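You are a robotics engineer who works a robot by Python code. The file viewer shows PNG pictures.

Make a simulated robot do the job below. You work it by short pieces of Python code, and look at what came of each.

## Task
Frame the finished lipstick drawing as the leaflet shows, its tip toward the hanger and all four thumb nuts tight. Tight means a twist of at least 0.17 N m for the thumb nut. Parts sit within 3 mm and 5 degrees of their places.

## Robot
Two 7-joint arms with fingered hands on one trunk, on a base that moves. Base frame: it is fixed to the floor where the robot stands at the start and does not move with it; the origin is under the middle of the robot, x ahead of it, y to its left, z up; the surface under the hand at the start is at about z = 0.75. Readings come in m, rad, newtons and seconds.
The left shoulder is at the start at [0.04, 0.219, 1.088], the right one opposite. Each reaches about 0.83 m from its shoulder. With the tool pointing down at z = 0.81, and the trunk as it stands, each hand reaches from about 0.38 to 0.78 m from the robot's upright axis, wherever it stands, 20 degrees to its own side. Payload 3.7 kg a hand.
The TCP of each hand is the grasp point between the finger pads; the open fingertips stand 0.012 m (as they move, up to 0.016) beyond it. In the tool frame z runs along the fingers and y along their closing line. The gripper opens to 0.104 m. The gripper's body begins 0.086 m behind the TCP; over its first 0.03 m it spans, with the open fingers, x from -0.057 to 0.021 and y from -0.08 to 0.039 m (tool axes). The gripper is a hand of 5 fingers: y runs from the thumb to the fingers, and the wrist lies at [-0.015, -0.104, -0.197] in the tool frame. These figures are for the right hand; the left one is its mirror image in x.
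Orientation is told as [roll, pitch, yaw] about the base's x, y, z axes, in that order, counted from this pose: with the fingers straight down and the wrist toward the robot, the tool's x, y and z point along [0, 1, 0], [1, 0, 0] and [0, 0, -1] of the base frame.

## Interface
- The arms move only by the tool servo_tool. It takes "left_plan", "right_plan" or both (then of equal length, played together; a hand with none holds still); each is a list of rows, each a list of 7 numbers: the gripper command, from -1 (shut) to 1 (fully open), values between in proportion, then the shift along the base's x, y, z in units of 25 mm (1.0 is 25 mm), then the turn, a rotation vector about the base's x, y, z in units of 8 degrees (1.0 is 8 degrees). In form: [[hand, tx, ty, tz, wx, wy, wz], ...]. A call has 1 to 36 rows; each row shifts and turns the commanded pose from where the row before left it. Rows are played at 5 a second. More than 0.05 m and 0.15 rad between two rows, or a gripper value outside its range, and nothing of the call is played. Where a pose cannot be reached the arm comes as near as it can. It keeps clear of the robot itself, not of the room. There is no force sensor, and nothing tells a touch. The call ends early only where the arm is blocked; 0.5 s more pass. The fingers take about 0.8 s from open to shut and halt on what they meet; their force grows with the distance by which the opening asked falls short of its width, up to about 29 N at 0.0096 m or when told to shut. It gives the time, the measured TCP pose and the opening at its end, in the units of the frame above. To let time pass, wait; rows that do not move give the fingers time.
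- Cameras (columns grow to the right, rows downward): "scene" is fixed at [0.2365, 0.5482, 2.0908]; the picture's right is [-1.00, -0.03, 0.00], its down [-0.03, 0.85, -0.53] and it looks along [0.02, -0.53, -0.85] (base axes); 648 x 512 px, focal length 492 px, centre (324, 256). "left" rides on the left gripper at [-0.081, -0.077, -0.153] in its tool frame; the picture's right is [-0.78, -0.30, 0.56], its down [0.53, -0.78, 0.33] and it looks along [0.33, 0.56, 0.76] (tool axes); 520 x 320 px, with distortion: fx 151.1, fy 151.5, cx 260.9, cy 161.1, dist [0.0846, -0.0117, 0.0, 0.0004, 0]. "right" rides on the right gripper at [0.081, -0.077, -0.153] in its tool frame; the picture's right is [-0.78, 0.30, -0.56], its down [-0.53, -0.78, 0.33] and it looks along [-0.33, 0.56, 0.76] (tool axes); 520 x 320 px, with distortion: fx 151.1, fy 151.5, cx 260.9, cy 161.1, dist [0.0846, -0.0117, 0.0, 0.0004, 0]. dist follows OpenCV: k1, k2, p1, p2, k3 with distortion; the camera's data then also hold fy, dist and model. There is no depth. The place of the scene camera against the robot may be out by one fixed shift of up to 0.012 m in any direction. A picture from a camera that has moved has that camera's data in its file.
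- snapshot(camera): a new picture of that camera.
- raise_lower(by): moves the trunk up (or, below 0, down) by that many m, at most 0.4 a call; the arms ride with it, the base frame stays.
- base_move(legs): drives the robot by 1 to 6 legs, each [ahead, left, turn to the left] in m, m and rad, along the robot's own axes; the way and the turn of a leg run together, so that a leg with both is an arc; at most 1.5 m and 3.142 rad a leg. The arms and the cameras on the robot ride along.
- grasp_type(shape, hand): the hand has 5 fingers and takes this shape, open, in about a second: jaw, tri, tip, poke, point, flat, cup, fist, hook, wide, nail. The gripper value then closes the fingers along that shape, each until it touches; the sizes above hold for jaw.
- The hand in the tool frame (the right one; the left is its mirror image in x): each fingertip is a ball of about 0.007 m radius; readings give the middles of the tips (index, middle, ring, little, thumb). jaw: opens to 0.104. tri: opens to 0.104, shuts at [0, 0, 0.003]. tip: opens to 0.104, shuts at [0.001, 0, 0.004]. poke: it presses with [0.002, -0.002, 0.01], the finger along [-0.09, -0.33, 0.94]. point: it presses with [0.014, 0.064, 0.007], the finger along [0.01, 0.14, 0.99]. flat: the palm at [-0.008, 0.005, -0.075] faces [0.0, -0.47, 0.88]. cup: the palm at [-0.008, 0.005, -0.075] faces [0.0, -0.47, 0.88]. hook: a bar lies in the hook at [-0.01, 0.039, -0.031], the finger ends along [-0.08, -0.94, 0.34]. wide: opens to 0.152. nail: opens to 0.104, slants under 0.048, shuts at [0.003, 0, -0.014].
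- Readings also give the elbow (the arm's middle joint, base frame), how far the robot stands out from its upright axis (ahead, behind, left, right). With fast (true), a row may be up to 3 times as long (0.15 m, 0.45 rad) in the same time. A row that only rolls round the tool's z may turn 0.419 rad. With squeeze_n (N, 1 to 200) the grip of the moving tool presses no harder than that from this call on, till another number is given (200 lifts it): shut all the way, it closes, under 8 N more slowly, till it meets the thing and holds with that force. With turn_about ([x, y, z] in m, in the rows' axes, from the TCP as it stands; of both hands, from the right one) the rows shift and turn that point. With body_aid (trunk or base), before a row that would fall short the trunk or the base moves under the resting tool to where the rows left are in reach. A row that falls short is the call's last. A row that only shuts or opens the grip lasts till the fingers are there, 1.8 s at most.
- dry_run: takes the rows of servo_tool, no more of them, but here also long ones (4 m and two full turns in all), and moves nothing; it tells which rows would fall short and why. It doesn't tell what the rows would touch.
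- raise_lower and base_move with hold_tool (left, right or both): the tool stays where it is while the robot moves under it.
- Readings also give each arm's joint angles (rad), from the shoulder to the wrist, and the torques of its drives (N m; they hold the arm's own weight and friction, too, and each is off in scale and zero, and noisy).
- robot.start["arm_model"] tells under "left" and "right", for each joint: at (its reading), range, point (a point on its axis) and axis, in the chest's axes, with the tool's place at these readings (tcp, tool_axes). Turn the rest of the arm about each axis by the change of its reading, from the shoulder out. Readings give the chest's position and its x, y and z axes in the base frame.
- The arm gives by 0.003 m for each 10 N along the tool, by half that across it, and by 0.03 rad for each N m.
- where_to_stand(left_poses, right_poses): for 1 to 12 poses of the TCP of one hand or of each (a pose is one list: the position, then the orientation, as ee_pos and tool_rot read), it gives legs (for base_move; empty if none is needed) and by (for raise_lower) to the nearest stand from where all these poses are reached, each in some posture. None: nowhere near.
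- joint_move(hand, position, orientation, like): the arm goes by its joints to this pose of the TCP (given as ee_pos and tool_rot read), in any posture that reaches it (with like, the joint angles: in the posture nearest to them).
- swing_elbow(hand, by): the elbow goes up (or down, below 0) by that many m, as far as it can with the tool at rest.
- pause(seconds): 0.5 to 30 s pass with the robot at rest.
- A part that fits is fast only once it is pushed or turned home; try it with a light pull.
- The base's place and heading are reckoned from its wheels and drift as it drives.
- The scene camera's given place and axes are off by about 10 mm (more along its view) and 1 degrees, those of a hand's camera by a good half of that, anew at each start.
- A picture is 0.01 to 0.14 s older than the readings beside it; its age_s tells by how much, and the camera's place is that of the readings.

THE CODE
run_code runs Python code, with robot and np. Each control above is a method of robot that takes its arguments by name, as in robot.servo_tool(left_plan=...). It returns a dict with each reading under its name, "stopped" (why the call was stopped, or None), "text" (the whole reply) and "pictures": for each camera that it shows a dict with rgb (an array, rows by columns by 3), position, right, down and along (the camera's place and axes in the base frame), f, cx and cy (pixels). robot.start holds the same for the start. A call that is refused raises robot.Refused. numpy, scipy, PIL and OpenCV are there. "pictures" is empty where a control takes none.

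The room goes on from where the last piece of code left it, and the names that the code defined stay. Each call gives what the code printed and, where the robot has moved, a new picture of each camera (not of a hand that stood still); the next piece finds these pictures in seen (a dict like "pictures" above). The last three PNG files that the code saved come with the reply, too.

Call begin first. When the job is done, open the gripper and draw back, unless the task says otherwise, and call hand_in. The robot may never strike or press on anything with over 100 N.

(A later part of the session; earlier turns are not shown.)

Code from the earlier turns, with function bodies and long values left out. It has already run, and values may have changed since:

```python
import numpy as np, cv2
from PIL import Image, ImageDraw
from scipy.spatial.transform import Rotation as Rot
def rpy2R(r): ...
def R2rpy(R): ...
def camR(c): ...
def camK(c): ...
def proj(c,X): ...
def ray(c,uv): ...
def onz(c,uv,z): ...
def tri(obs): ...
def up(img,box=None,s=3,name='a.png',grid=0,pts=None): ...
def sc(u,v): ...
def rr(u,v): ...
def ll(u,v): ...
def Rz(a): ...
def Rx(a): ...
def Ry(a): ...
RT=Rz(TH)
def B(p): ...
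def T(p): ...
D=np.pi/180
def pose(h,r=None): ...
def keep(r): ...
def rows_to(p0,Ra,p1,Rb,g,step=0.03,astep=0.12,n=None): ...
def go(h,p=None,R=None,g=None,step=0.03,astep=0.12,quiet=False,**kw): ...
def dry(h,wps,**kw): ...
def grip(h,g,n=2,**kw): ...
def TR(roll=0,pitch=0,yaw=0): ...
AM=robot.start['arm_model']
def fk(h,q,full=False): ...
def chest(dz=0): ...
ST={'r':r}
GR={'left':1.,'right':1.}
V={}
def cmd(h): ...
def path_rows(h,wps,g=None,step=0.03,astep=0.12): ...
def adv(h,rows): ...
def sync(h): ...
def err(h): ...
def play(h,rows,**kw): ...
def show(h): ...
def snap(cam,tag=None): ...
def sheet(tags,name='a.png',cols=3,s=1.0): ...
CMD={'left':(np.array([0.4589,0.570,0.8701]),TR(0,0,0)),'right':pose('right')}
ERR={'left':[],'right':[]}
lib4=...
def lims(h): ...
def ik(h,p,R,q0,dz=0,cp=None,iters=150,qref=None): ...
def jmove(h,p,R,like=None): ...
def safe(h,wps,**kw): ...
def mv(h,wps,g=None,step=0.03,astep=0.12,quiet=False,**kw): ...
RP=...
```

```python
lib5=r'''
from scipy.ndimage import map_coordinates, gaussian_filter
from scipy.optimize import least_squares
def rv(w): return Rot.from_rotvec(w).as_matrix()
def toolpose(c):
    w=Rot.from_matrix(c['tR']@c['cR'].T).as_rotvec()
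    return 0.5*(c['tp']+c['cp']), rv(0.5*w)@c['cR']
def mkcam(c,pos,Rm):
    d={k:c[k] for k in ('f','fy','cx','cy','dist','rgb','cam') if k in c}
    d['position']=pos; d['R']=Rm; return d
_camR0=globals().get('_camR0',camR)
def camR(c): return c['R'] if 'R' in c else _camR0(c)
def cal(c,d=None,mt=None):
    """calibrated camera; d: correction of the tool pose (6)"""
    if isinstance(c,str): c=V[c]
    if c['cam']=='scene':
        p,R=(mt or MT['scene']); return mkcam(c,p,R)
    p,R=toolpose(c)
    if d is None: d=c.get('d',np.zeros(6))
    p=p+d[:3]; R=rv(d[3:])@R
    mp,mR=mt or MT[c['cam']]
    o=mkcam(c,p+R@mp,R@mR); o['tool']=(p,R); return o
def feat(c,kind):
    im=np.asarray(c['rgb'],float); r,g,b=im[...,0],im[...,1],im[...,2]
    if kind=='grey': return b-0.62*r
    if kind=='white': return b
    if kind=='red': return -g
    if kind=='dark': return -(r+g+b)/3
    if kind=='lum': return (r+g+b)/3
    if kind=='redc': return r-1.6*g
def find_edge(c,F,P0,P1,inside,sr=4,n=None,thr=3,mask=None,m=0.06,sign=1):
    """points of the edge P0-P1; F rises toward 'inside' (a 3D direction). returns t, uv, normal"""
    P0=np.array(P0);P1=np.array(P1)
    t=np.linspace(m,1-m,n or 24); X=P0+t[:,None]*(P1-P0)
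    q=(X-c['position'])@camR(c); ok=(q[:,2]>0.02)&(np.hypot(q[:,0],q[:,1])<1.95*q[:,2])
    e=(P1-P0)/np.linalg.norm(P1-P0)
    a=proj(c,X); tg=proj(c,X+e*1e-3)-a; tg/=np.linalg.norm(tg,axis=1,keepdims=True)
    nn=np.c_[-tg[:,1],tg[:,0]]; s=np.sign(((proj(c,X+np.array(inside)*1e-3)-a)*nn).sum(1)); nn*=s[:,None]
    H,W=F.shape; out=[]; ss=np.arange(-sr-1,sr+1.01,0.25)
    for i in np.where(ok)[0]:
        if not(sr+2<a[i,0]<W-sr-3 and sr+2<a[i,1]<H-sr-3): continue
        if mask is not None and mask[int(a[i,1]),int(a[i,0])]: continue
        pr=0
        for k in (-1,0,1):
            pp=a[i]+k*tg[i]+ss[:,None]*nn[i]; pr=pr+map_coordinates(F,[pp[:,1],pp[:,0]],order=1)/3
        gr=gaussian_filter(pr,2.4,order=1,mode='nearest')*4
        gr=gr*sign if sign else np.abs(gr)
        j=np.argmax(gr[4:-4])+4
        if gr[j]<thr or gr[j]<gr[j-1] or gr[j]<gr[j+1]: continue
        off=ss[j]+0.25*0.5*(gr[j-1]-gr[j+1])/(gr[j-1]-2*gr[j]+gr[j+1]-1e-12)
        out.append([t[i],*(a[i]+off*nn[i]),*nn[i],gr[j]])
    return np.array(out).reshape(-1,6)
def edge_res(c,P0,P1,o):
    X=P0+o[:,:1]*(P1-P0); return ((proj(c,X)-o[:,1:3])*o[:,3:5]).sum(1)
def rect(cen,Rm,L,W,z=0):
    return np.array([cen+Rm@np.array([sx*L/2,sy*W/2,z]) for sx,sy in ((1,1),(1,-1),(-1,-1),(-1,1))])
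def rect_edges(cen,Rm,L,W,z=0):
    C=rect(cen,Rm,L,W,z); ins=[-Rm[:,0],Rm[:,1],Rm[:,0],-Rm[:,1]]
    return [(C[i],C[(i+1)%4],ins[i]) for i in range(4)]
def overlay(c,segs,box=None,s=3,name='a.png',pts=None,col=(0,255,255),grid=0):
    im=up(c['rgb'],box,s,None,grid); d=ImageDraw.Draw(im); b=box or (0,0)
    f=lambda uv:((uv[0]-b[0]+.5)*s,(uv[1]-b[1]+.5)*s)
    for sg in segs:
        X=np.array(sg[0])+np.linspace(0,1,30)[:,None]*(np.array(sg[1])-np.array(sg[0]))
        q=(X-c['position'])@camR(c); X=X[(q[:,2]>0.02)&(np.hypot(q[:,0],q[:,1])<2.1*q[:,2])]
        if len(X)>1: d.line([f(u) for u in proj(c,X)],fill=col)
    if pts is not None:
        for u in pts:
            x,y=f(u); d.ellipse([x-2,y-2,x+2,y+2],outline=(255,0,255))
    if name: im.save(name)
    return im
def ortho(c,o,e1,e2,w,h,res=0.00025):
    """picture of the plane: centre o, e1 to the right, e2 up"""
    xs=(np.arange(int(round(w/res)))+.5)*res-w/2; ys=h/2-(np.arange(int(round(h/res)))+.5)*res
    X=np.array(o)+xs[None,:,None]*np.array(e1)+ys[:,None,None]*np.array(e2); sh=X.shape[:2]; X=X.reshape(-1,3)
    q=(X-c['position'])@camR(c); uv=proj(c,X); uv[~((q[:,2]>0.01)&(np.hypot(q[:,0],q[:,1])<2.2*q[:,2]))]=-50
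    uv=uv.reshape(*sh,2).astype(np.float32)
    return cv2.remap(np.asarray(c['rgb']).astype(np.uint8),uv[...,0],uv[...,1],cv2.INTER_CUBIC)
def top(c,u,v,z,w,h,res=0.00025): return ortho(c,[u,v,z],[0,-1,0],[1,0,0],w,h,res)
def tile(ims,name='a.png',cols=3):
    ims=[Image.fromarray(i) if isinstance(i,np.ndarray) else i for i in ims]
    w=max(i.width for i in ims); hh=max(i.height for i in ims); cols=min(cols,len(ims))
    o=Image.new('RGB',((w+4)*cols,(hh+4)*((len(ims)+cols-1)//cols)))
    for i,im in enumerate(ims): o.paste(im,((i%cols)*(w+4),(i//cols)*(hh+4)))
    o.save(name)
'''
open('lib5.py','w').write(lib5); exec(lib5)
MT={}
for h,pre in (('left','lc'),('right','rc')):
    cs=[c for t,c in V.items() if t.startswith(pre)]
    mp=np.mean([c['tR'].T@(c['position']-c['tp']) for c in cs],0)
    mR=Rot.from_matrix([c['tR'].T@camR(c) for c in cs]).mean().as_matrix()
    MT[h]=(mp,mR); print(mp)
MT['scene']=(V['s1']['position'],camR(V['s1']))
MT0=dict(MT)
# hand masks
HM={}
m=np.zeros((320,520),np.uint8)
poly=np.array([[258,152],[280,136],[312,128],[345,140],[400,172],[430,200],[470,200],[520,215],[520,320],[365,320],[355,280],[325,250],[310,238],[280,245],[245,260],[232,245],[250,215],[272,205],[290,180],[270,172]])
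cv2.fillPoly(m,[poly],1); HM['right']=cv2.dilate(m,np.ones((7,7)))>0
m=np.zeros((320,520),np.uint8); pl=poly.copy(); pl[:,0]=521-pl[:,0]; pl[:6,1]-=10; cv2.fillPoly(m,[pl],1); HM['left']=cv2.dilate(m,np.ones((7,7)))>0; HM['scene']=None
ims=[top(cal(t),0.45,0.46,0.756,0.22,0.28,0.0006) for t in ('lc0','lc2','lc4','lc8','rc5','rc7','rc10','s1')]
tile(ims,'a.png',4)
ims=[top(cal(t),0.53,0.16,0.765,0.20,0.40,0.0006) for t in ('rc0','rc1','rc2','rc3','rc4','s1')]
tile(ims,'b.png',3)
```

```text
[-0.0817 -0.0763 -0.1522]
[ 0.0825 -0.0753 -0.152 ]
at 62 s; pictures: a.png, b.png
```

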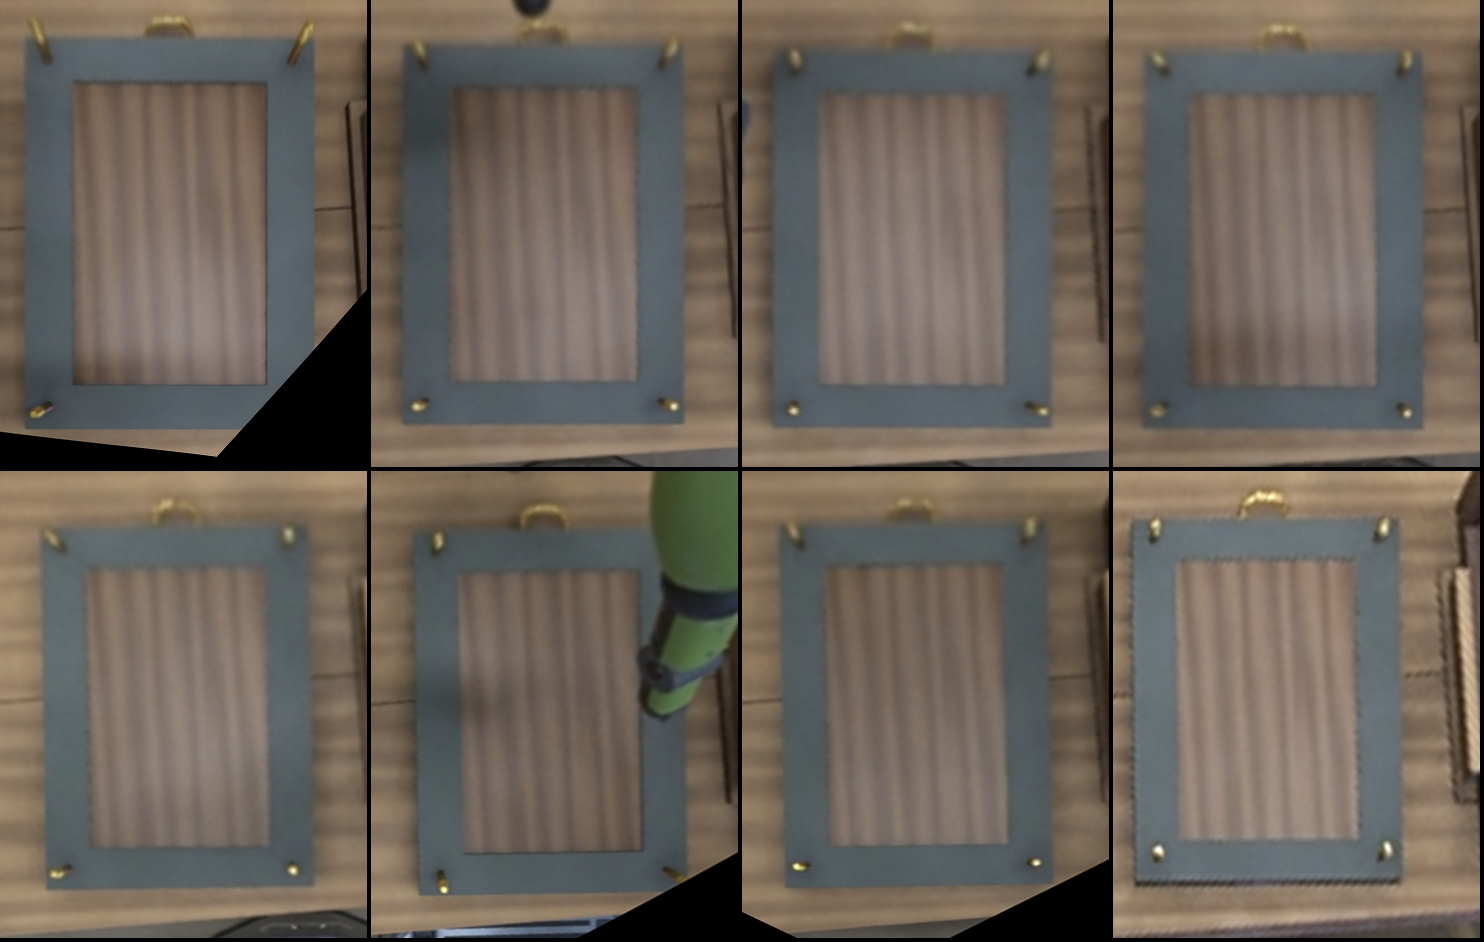

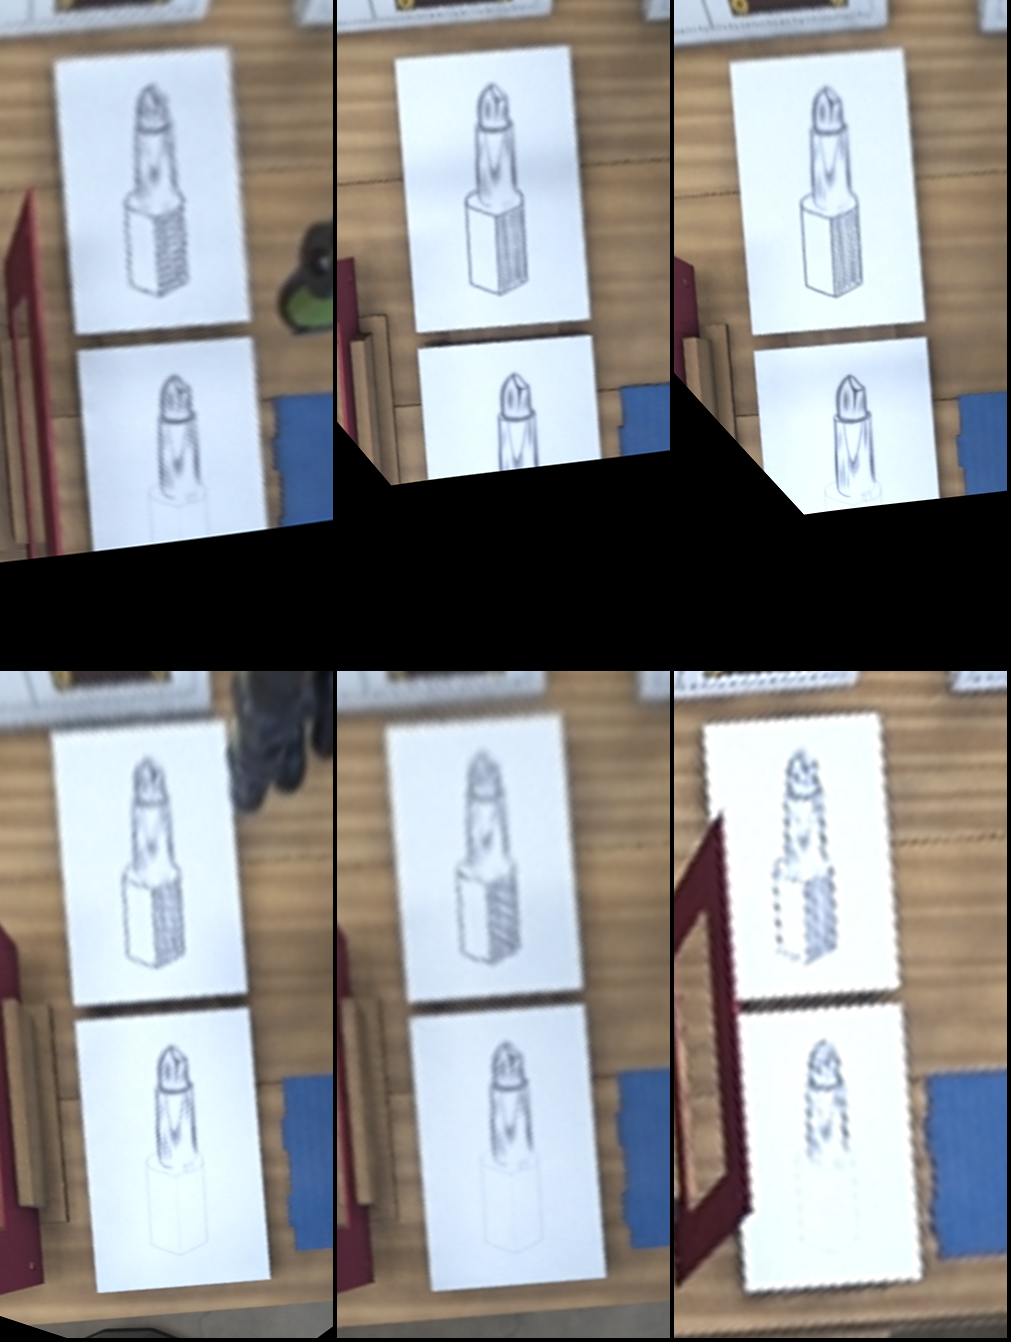

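```python
import time
def model(x):
    E=[]
    cen=np.array(x[0:3]); Rb=Rz(x[3])
    for e in rect_edges(cen,Rb,x[4],x[5]): E.append(('bo','grey',*e))
    for e in rect_edges(cen,Rb,x[6],x[7]): E.append(('bi','grey',e[0],e[1],-e[2]))
    for k in (8,12):
        for e in rect_edges(np.array(x[k:k+3]),Rz(x[k+3]),x[16],x[17]): E.append(('card','white',*e))
    return E
x0=np.array([0.448,0.463,0.760,0.005,0.218,0.160,0.168,0.108, 0.616,0.170,0.765,0.07, 0.444,0.156,0.765,0.07,0.164,0.104])
tags=['l0','l1']+['lc%d'%i for i in range(9)]+['r0']+['rc%d'%i for i in range(11)]+['rc1b','s1']
for t in tags:
    if V[t]['cam']!='scene' and 'cp' not in V[t]: V[t]['cp'],V[t]['cR']=V[t]['tp'],V[t]['tR']
    V[t]['d']=np.zeros(6)
cams=['left','right','scene']; dm=np.zeros((3,6))
def mts(dm): return {h:(MT0[h][0]+dm[i,:3],rv(dm[i,3:])@MT0[h][1]) for i,h in enumerate(cams)}
def detect(x,sr):
    E=model(x); OB={}
    for t in tags:
        c=cal(t); F={k:feat(c,k) for k in ('grey','white')}; ob=[]
        for j,(nm,kind,P0,P1,ins) in enumerate(E):
            if nm=='card' and (c['cam']=='left' or t in('rc5','rc6','rc7','rc8','rc9','rc10','r0')): continue
            if nm!='card' and t in ('rc1','rc2','rc3','rc4','rc1b'): continue
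            if nm=='bo' and np.dot(c['position']-P0,ins)<-0.01: continue
            o=find_edge(c,F[kind],P0,P1,ins,sr=sr,n=16,thr=3 if kind=='grey' else 20,mask=HM[c['cam']])
            if len(o)>=3: ob.append((j,o))
        OB[t]=ob
    return OB
from scipy.sparse import lil_matrix
def solve(x,dm,OB):
    nx=len(x); z0=np.r_[x,dm.ravel(),np.concatenate([V[t]['d'] for t in tags])]
    def res(z,sp=False):
        E=model(z[:nx]); M=mts(z[nx:nx+18].reshape(3,6)); out=[]; own=[]
        for i,t in enumerate(tags):
            d=z[nx+18+6*i:nx+24+6*i]; c=cal(t,d,M[V[t]['cam']])
            rr_=[edge_res(c,E[j][2],E[j][3],o)/0.35 for j,o in OB[t]]
            rr_=np.concatenate(rr_) if rr_ else np.zeros(0)
            rr_=np.sign(rr_)*np.sqrt(2*np.log1p(rr_**2/2))
            out+= [rr_,d/np.r_[[0.0009]*3,[0.0025]*3]]; own+=[i]*(len(rr_)+6)
        out.append((z[nx:nx+18].reshape(3,6)/np.array([[.005]*3+[.012]*3]*2+[[.015]*3+[.02]*3])).ravel()); own+=[-1]*18
        return np.array(own) if sp else np.concatenate(out)
    own=res(z0,True); Sp=np.zeros((len(own),len(z0)),bool); Sp[:,:nx+18]=1
    for i in range(len(tags)): Sp[own==i,nx+18+6*i:nx+24+6*i]=1
    z=z0.copy()
    for it in range(8):
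        r0=res(z); J=np.zeros(Sp.shape)
        for k in range(nx+18):
            zz=z.copy(); zz[k]+=1e-6; J[:,k]=(res(zz)-r0)/1e-6
        for k in range(6):
            zz=z.copy(); zz[nx+18+k::6]+=1e-6; dr=(res(zz)-r0)/1e-6
            for i in range(len(tags)): J[own==i,nx+18+6*i+k]=dr[own==i]
        st=-np.linalg.solve(J.T@J+1e2*np.eye(len(z)),J.T@r0)
        a=1.
        while (res(z+a*st)**2).sum()>(r0**2).sum() and a>0.01: a/=2
        z=z+a*st
    for i,t in enumerate(tags): V[t]['d']=z[nx+18+6*i:nx+24+6*i]
    cov=np.linalg.inv(J.T@J+1e2*np.eye(len(z)))
    return z[:nx],z[nx:nx+18].reshape(3,6),np.sqrt(np.mean(res(z)**2)),np.sqrt(np.diag(cov))[:nx+18]
x=x0.copy(); t0=time.time()
for sr in (7,4,2.5):
    OB=detect(x,sr); x,dm,rms,sd=solve(x,dm,OB); MT.update(mts(dm)); print(sr,rms,x,time.time()-t0); print(dm)
print(sd*1000)
E=model(x)
for t in tags:
    c=cal(t); rr_=[edge_res(c,E[j][2],E[j][3],o) for j,o in OB[t]]
    rr_=np.concatenate(rr_) if rr_ else np.zeros(1)
    print(t,len(rr_),np.round(np.median(np.abs(rr_)),2),np.round(V[t]['d']*1000,1))
```

```text
7 0.7416666717489979 [0.4435 0.4672 0.7676 0.0137 0.2163 0.1602 0.1691 0.1087 0.6123 0.1721 0.7735 0.0778 0.4388 0.1585 0.7744 0.0767 0.1647 0.1049] 13.179947853088379
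[[-0.0006  0.0002  0.0048 -0.0003 -0.0051 -0.0129]
 [ 0.0049 -0.0006 -0.0099  0.0078 -0.0022  0.0027]
 [ 0.0087  0.0343 -0.0044 -0.0334  0.0091 -0.0032]]
4 0.6395056268078011 [0.4433 0.4671 0.7677 0.014  0.2165 0.1602 0.169  0.1086 0.6125 0.1722 0.772  0.0775 0.4385 0.1586 0.773  0.0764 0.1652 0.1052] 24.77312922477722
[[-0.0009 -0.0003  0.0049 -0.0012 -0.0047 -0.0138]
 [ 0.0054 -0.0008 -0.0096  0.0077 -0.0032  0.003 ]
 [ 0.0064  0.0198 -0.0005 -0.0231  0.0083 -0.0014]]
2.5 0.6375735738853034 [0.4433 0.4672 0.7676 0.0139 0.2165 0.1602 0.169  0.1086 0.6125 0.1722 0.772  0.0775 0.4385 0.1586 0.773  0.0765 0.1652 0.1052] 36.68351745605469
[[-0.0009 -0.0003  0.0049 -0.0011 -0.0048 -0.0137]
 [ 0.0053 -0.0009 -0.0096  0.0076 -0.003   0.0029]
 [ 0.0065  0.0199 -0.0005 -0.0232  0.0084 -0.0013]]
[0.6001 0.6049 1.1118 1.6463 0.3496 0.2617 0.2749 0.1798 0.7702 0.7634 1.3126 1.8186 0.6928 0.6993 1.2958 1.8205 0.2885 0.194  0.7591 0.6877 1.089  1.5022
 1.6641 1.8316 0.8259 0.8207 1.1231 1.5322 1.6411 1.627  4.5116 5.4151 3.4422 3.8863 3.4516 1.7232]
l0 95 0.13 [ 0.2  1.3  1.   0.8 -1.8  0.2]
l1 121 0.09 [ 0.3  0.2 -1.   1.4 -0.9 -1.4]
lc0 120 0.14 [-1.8 -0.7 -0.   0.1  0.6  1.5]
lc1 93 0.14 [-0.4  0.8  0.5  1.6  0.7  2.1]
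lc2 117 0.19 [-0.8 -0.4  0.4 -1.2  0.9 -0.9]
lc3 66 0.21 [-0.1  0.7 -0.   0.6  0.5 -0.7]
lc4 120 0.23 [ 1.3 -0.5 -1.3 -0.6 -1.   0.5]
lc5 63 0.13 [-0.  -0.6  0.3 -0.9  0.7 -2. ]
lc6 71 0.12 [ 0.5  0.4  0.   0.5  0.5 -0.7]
lc7 59 0.1 [-0.2 -1.   0.5 -0.9  1.1  1.7]
lc8 127 0.14 [ 1.  -0.  -0.5  0.2 -0.9  0.2]
r0 128 0.14 [0.1 0.7 0.  1.6 0.8 2. ]
rc0 131 0.05 [ 0.7 -0.1 -1.7 -0.5 -1.8  0.1]
rc1 94 0.04 [-1.4  1.3 -1.2  0.7  2.3  1.9]
rc2 96 0.07 [ 0.1 -0.1  0.8  0.6  3.5 -0.5]
rc3 117 0.06 [ 0.1 -0.4  1.4  0.5 -1.5 -0.7]
rc4 128 0.04 [-0.1 -0.2 -0.4 -0.8  0.5 -0.3]
rc5 128 0.17 [-0.8  0.8  0.7  1.6  2.   0.2]
rc6 128 0.16 [-0.1  0.1 -0.8  0.  -1.1  0.3]
rc7 104 0.13 [-0.1  0.5 -0.5  0.9 -1.3 -0.6]
rc8 95 0.16 [ 0.1 -0.8 -0.  -0.3  0.2 -1.2]
rc9 99 0.19 [ 0.8 -0.7  0.1 -1.3 -1.2  1.3]
rc10 128 0.15 [ 0.4 -0.3  1.7  0.4 -0.7  0.4]
rc1b 128 0.03 [ 0.9 -0.9  0.2 -2.3 -2.  -3.3]
s1 224 0.11 [0. 0. 0. 0. 0. 0.]
at 62 s; pictures: none, as the robot has not moved
```

```python
XB=x.copy()
mv('right',[([0.38,0.34,1.08],TR(0,0,0))])
Rl=Rz(-90*D)@TR(0,-55,0)
print(dry('left',[([0.52,0.62,1.10],Rz(-45*D)@TR(0,-30,0)),([0.52,0.44,1.10],Rl)]))
```

```text
right p [0.3798 0.3415 1.0785] rpy [-0.1  0.   0.2] err [-0.2  1.5 -1.5 -0.1 -0.   0.2] open 0.1038 q [ 1.92  0.39 -1.35  1.83  1.33 -1.75  1.4 ] t 63.7
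every row is in reach
left fingertips at the last pose, as now bent (base frame): [[0.626, 0.186, 1.146], [0.641, 0.179, 1.146], [0.658, 0.175, 1.149], [0.679, 0.186, 1.158], [0.657, 0.247, 1.051]]
at 64 s; pictures: scene, right
```

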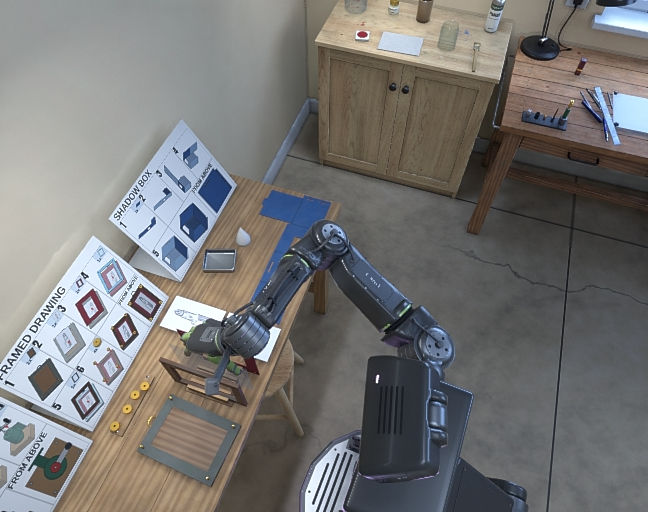

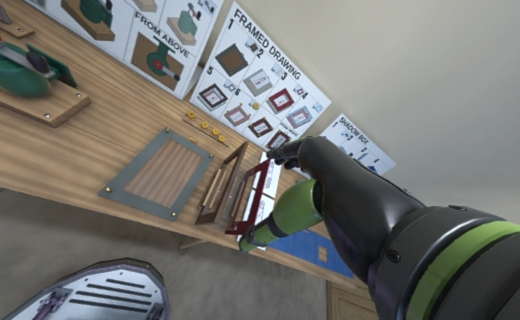

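```python
mv('left',[([0.52,0.62,1.10],Rz(-45*D)@TR(0,-30,0)),([0.52,0.44,1.10],Rl)])
def side(tag,h='right',cam='left',res=0.0004):
    c=cal(snap(cam,tag)); p,R=cmd(h)
    im=Image.fromarray(ortho(c,p-R[:,2]*0.045,R[:,1]*(-1 if np.dot(np.cross(R[:,1],-R[:,2]),c['position']-p)<0 else 1),-R[:,2],0.2,0.16,res))
    sg=(-1 if np.dot(np.cross(R[:,1],-R[:,2]),c['position']-p)<0 else 1)
    d=ImageDraw.Draw(im); d.text((3,3),tag,fill=(255,0,0))
    for tp in ST['r'][h+'_fingertips']:
        X=p+R@np.array(tp); dr=X-c['position']; s=np.dot(p-c['position'],R[:,0])/np.dot(dr,R[:,0]); Y=R.T@(c['position']+s*dr-p)
        u=(sg*Y[1]+0.1)/res; v=(Y[2]+0.045+0.08)/res; rad=0.007*s/res
        d.ellipse([u-rad,v-rad,u+rad,v+rad],outline=(0,255,255))
    return im
ims=[]; TIPS={}
for sh,gs in (('jaw',(1,-0.5,-0.94)),('wide',(1,0.45)),('nail',(-0.5,-1)),('tip',(-0.5,)),('tri',(-0.5,))):
    keep(robot.grasp_type(shape=sh,hand='right'))
    for g in gs:
        play('right',[[g,0,0,0,0,0,0]]*2); TIPS[sh,g]=np.array(ST['r']['right_fingertips']); print(sh,g,ST['r']['right_opening'],np.round(TIPS[sh,g]*1000,1).tolist())
        ims.append(side('%s%s'%(sh,g)))
tile(ims,'a.png',3)
```

```text
left p [0.5195 0.4364 1.1005] rpy [  0.  -54.8 -89.8] err [-0.5 -3.6  0.5  0.2  0.   0.2] open 0.1038 q [ 1.31  0.24 -0.33  0.74  2.01 -1.54 -1.15] t 67.5
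jaw 1 0.1038 [[6.1, 57.6, 2.8], [-11.2, 59.0, 4.3], [-28.2, 59.5, 0.2], [-43.7, 56.5, -18.8], [-0.2, -59.2, 1.4]]
jaw -0.5 0.0249 [[5.7, 19.2, 5.4], [-10.7, 20.1, 4.1], [-27.3, 21.1, 0.3], [-42.9, 23.2, -12.3], [-0.5, -21.3, 3.2]]
jaw -0.94 0.0038 [[6.4, 7.1, 3.8], [-12.0, 5.9, 2.9], [-26.8, 9.1, -0.1], [-43.5, 11.7, -12.4], [-1.0, -4.6, 0.4]]
wide 1 0.152 [[6.3, 82.8, -13.8], [-10.8, 82.6, -12.7], [-28.5, 83.4, -17.8], [-46.0, 77.6, -37.3], [-0.1, -83.9, -14.5]]
wide 0.45 0.1083 [[6.0, 61.9, 0.1], [-10.9, 61.8, 2.8], [-28.0, 62.8, -1.2], [-43.4, 60.7, -20.9], [-0.8, -62.1, 0.7]]
nail -0.5 0.0251 [[2.7, 18.1, -13.6], [-9.0, -3.9, -48.6], [-25.0, -7.5, -56.3], [-35.7, -7.7, -61.6], [2.1, -19.0, -16.1]]
nail -1 0.0 [[5.1, 3.2, -13.2], [-9.6, -4.1, -47.9], [-24.9, -6.9, -56.7], [-36.0, -7.7, -62.9], [2.6, -6.8, -15.0]]
tip -0.5 0.0238 [[1.2, 19.8, 4.3], [-8.9, -4.1, -46.6], [-25.7, -7.2, -55.3], [-36.1, -8.4, -61.9], [0.1, -20.2, 3.1]]
tri -0.5 0.0252 [[8.3, 20.5, 3.8], [-9.1, 20.0, 4.1], [-25.0, -6.0, -55.6], [-36.7, -7.6, -62.1], [0.0, -22.6, 3.2]]
at 87 s; pictures: scene, right, left, a.png
```

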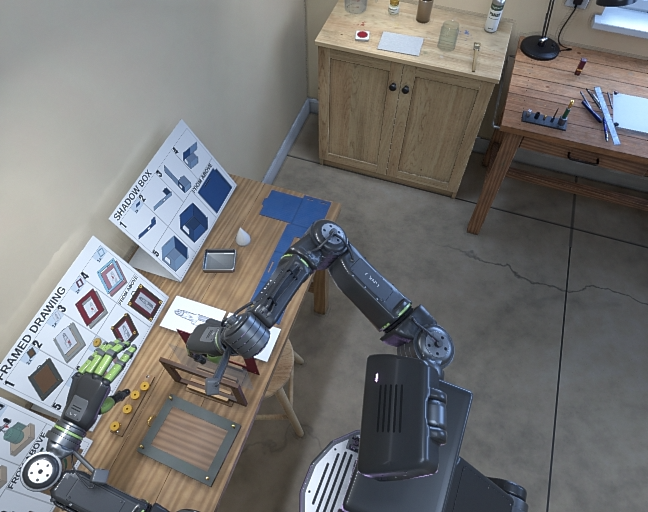

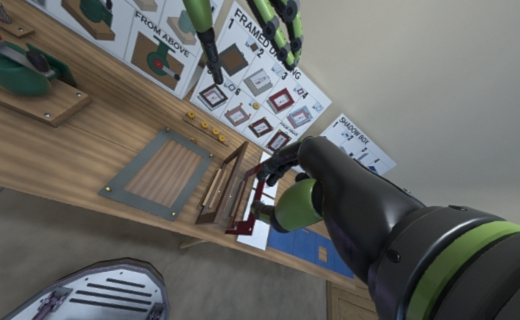

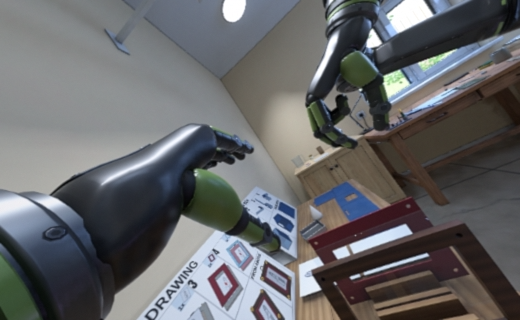

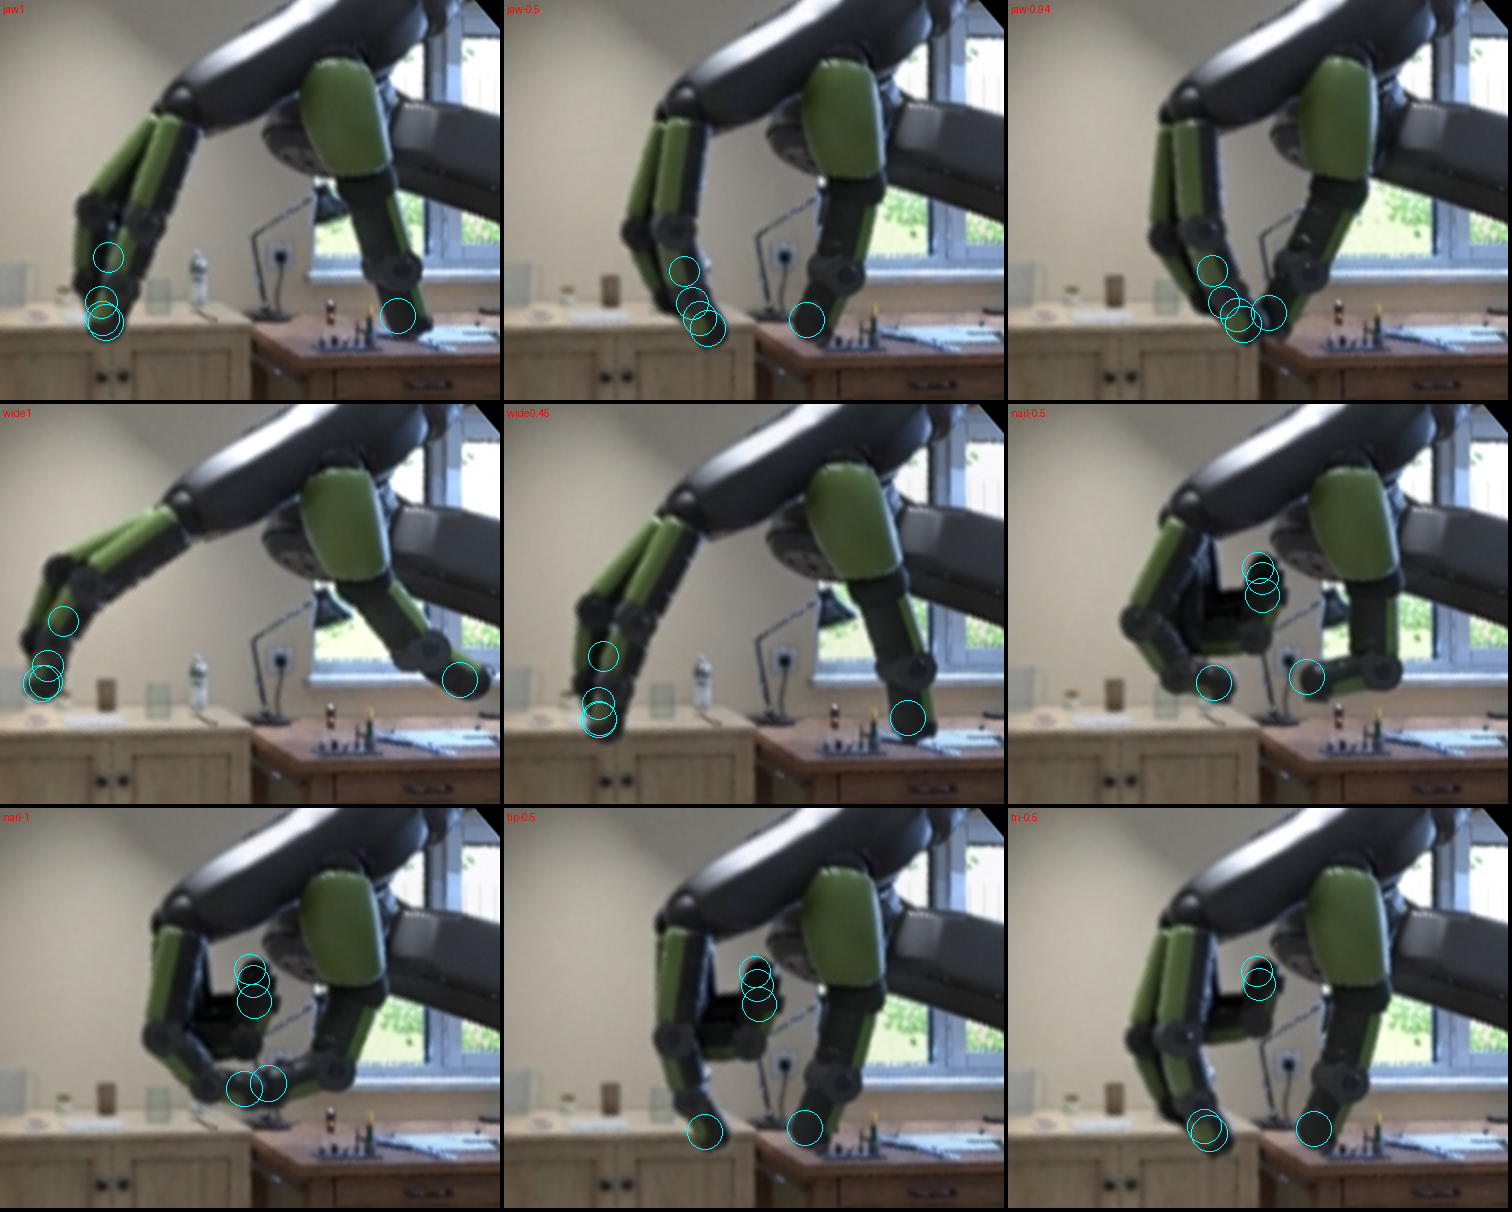

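```python
keep(robot.grasp_type(shape='jaw',hand='right')); GR['right']=1.
bc=XB[:3].copy(); bR=Rz(XB[3])
def vert(c,X,w=0.04,h=0.04,res=0.00012,lines=(),tag=''):
    d=c['position']-X; d[2]=0; d/=np.linalg.norm(d); e1=np.cross([0,0,1.],d)
    im=Image.fromarray(ortho(c,X,e1,[0,0,1.],w,h,res)); dr=ImageDraw.Draw(im)
    for z in np.arange(np.ceil((X[2]-h/2)/0.005)*0.005,X[2]+h/2,0.005):
        y=(X[2]+h/2-z)/res; dr.line([0,y,25,y],fill=(0,255,255)); dr.text((27,y-5),'%.0f'%(z*1000),fill=(0,255,255))
    for k in range(-3,4):
        xx=(w/2+k*0.005)/res; dr.line([xx,0,xx,12 if k else 30],fill=(0,255,255))
    el=np.arctan2(c['position'][2]-X[2],np.hypot(*(c['position']-X)[:2]))/D
    dr.text((60,32),tag+' el %.0f'%el,fill=(255,0,0)); return im
ims=[]
for t,(sx,sy) in (('lc0',(1,-1)),('lc0',(1,1)),('lc1',(1,-1)),('lc1',(1,1)),('lc3',(-1,-1)),('lc5',(1,-1)),('l0',(-1,-1)),('l1',(1,-1)),('rc7',(-1,1)),('rc10',(-1,1)),('rc0',(1,-1)),('r0',(-1,1))):
    ims.append(vert(cal(t),bc+bR@[sx*0.096,sy*0.068,0.008],tag=t))
tile(ims,'a.png',4)
ims=[top(cal(t),bc[0],bc[1],bc[2],0.18,0.25,0.0004) for t in ('lc0','lc2','lc7','lc8','rc7','rc10')]
tile(ims,'b.png',3)
tile([up(V['lc6']['rgb'],(300,70,500,190),6,None),up(V['r1']['rgb'],(0,200,160,290),7.5,None)],'c.png',1)
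```

```text
at 88 s; pictures: scene, right, a.png, b.png, c.png
```

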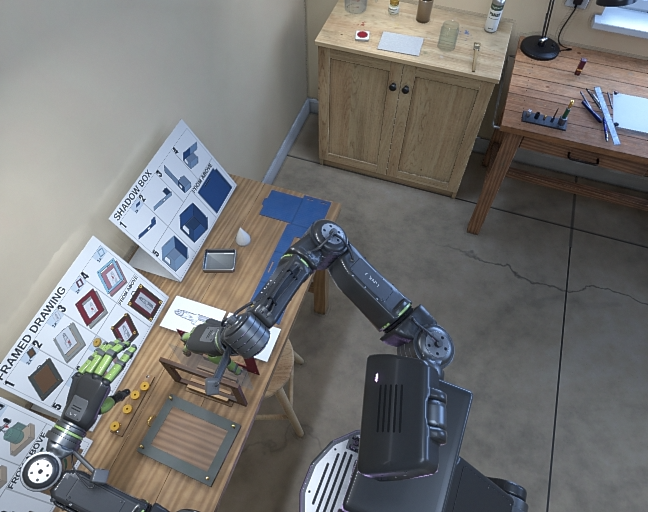

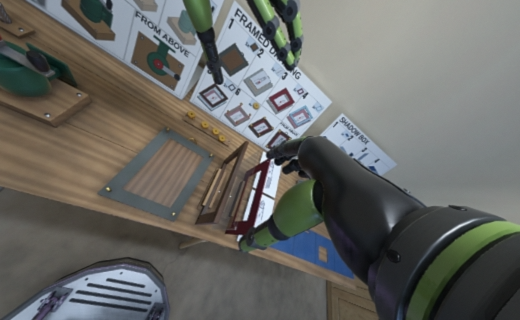

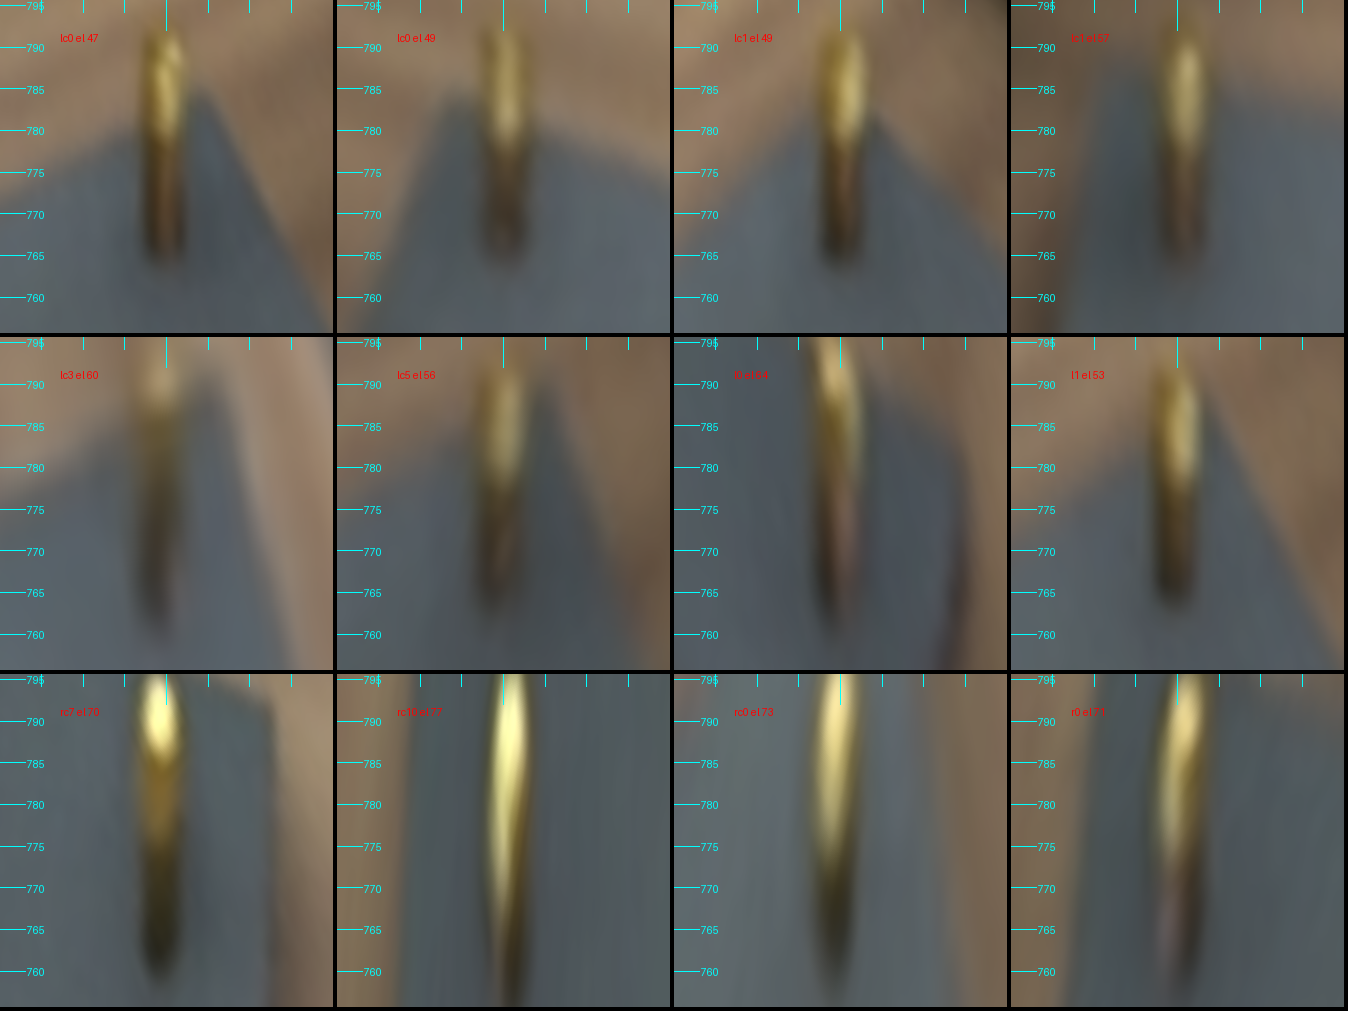

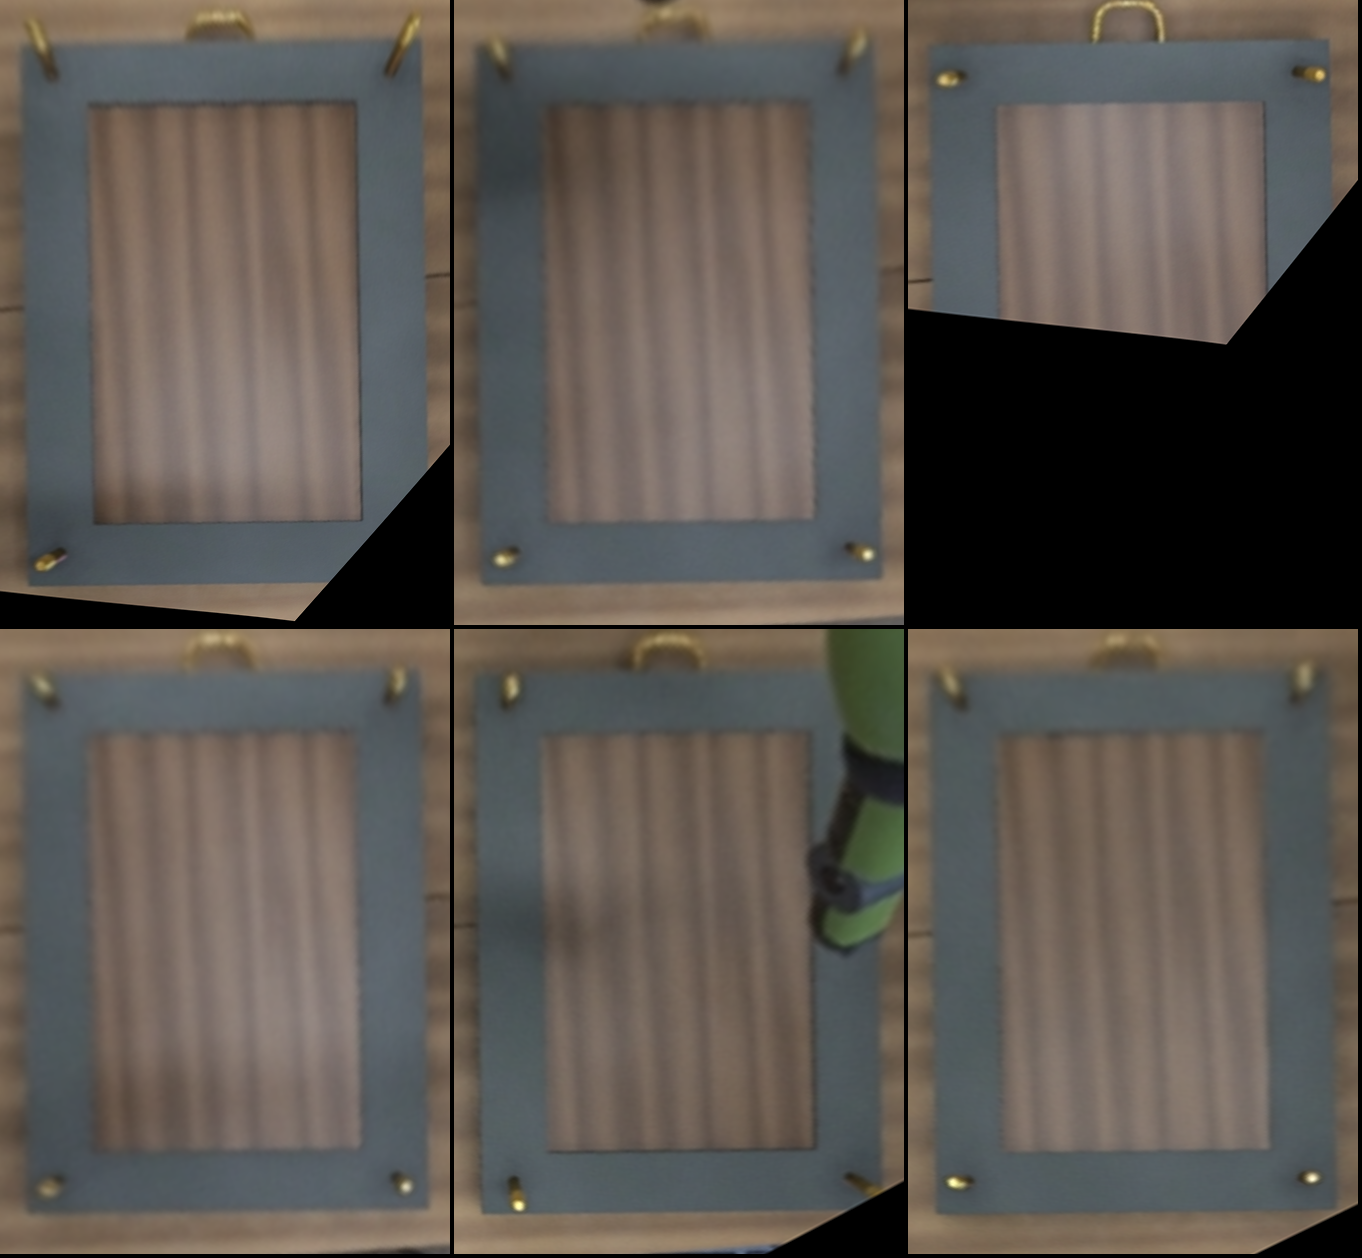

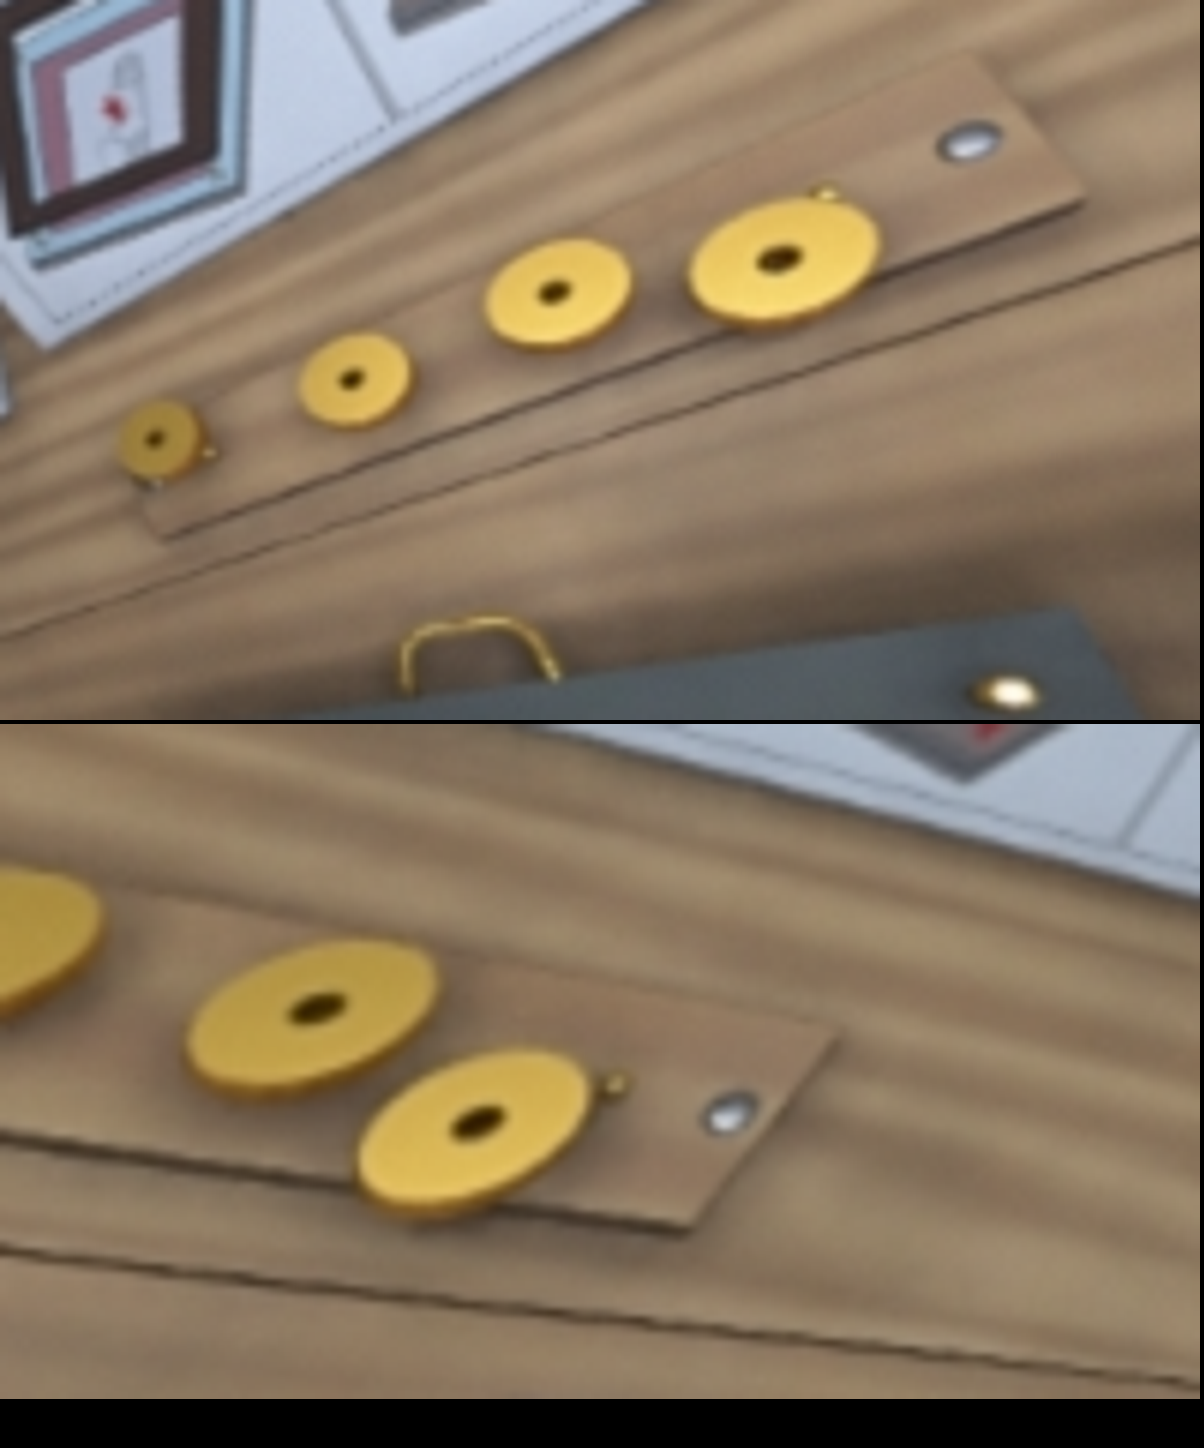

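```python
mv('right',[([0.38,0.10,1.08],TR(0,0,0))])
mv('left',[([0.52,0.58,1.08],Rz(-45*D)@TR(0,-45,0)),([0.58,0.58,0.98],TR(0,-50,0))],g=-0.9)
mv('left',[([0.62,0.57,0.865],TR(0,-55,0))]); snap('left','ln0'); print(T(ST['r']['left_elbow']))
mv('left',[([0.50,0.57,0.865],TR(0,-55,0))]); snap('left','ln1'); print(T(ST['r']['left_elbow']))
up(V['ln0']['rgb'],(260,80,520,320),5,'a.png',grid=20)
up(V['ln1']['rgb'],(260,80,520,320),5,'b.png',grid=20)
```

```text
right p [0.3784 0.0977 1.077 ] rpy [0.  0.1 0.2] err [-1.6 -2.3 -3.  -0.   0.1  0.2] open 0.0963 q [ 1.86  1.1  -1.25  2.01  1.42 -1.64  0.89] t 92.9
left p [0.5799 0.5761 0.9808] rpy [  0.1 -49.7  -0. ] err [-0.1 -3.9  0.8  0.1  0.3  0.1] open 0.0052 q [ 0.62  0.36 -0.31  1.81 -0.01 -0.85  0.47] t 96.4
left p [0.618  0.5692 0.8648] rpy [  0.2 -54.7   0.1] err [-2.  -0.8 -0.2  0.1  0.3  0.2] open 0.0052 q [ 0.48  0.17 -0.22  1.46 -0.32 -0.35  0.55] t 98.6
[0.1171 0.6302 0.8189]
left p [0.5    0.5688 0.8626] rpy [  0.2 -54.7  -0.1] err [ 0.  -1.2 -2.4  0.1  0.3  0.1] open 0.0052 q [ 0.13  0.25 -0.2   1.95 -0.33 -0.49  0.56] t 100.5
[0.0118 0.6554 0.7851]
at 101 s; pictures: scene, right, left, a.png, b.png
```

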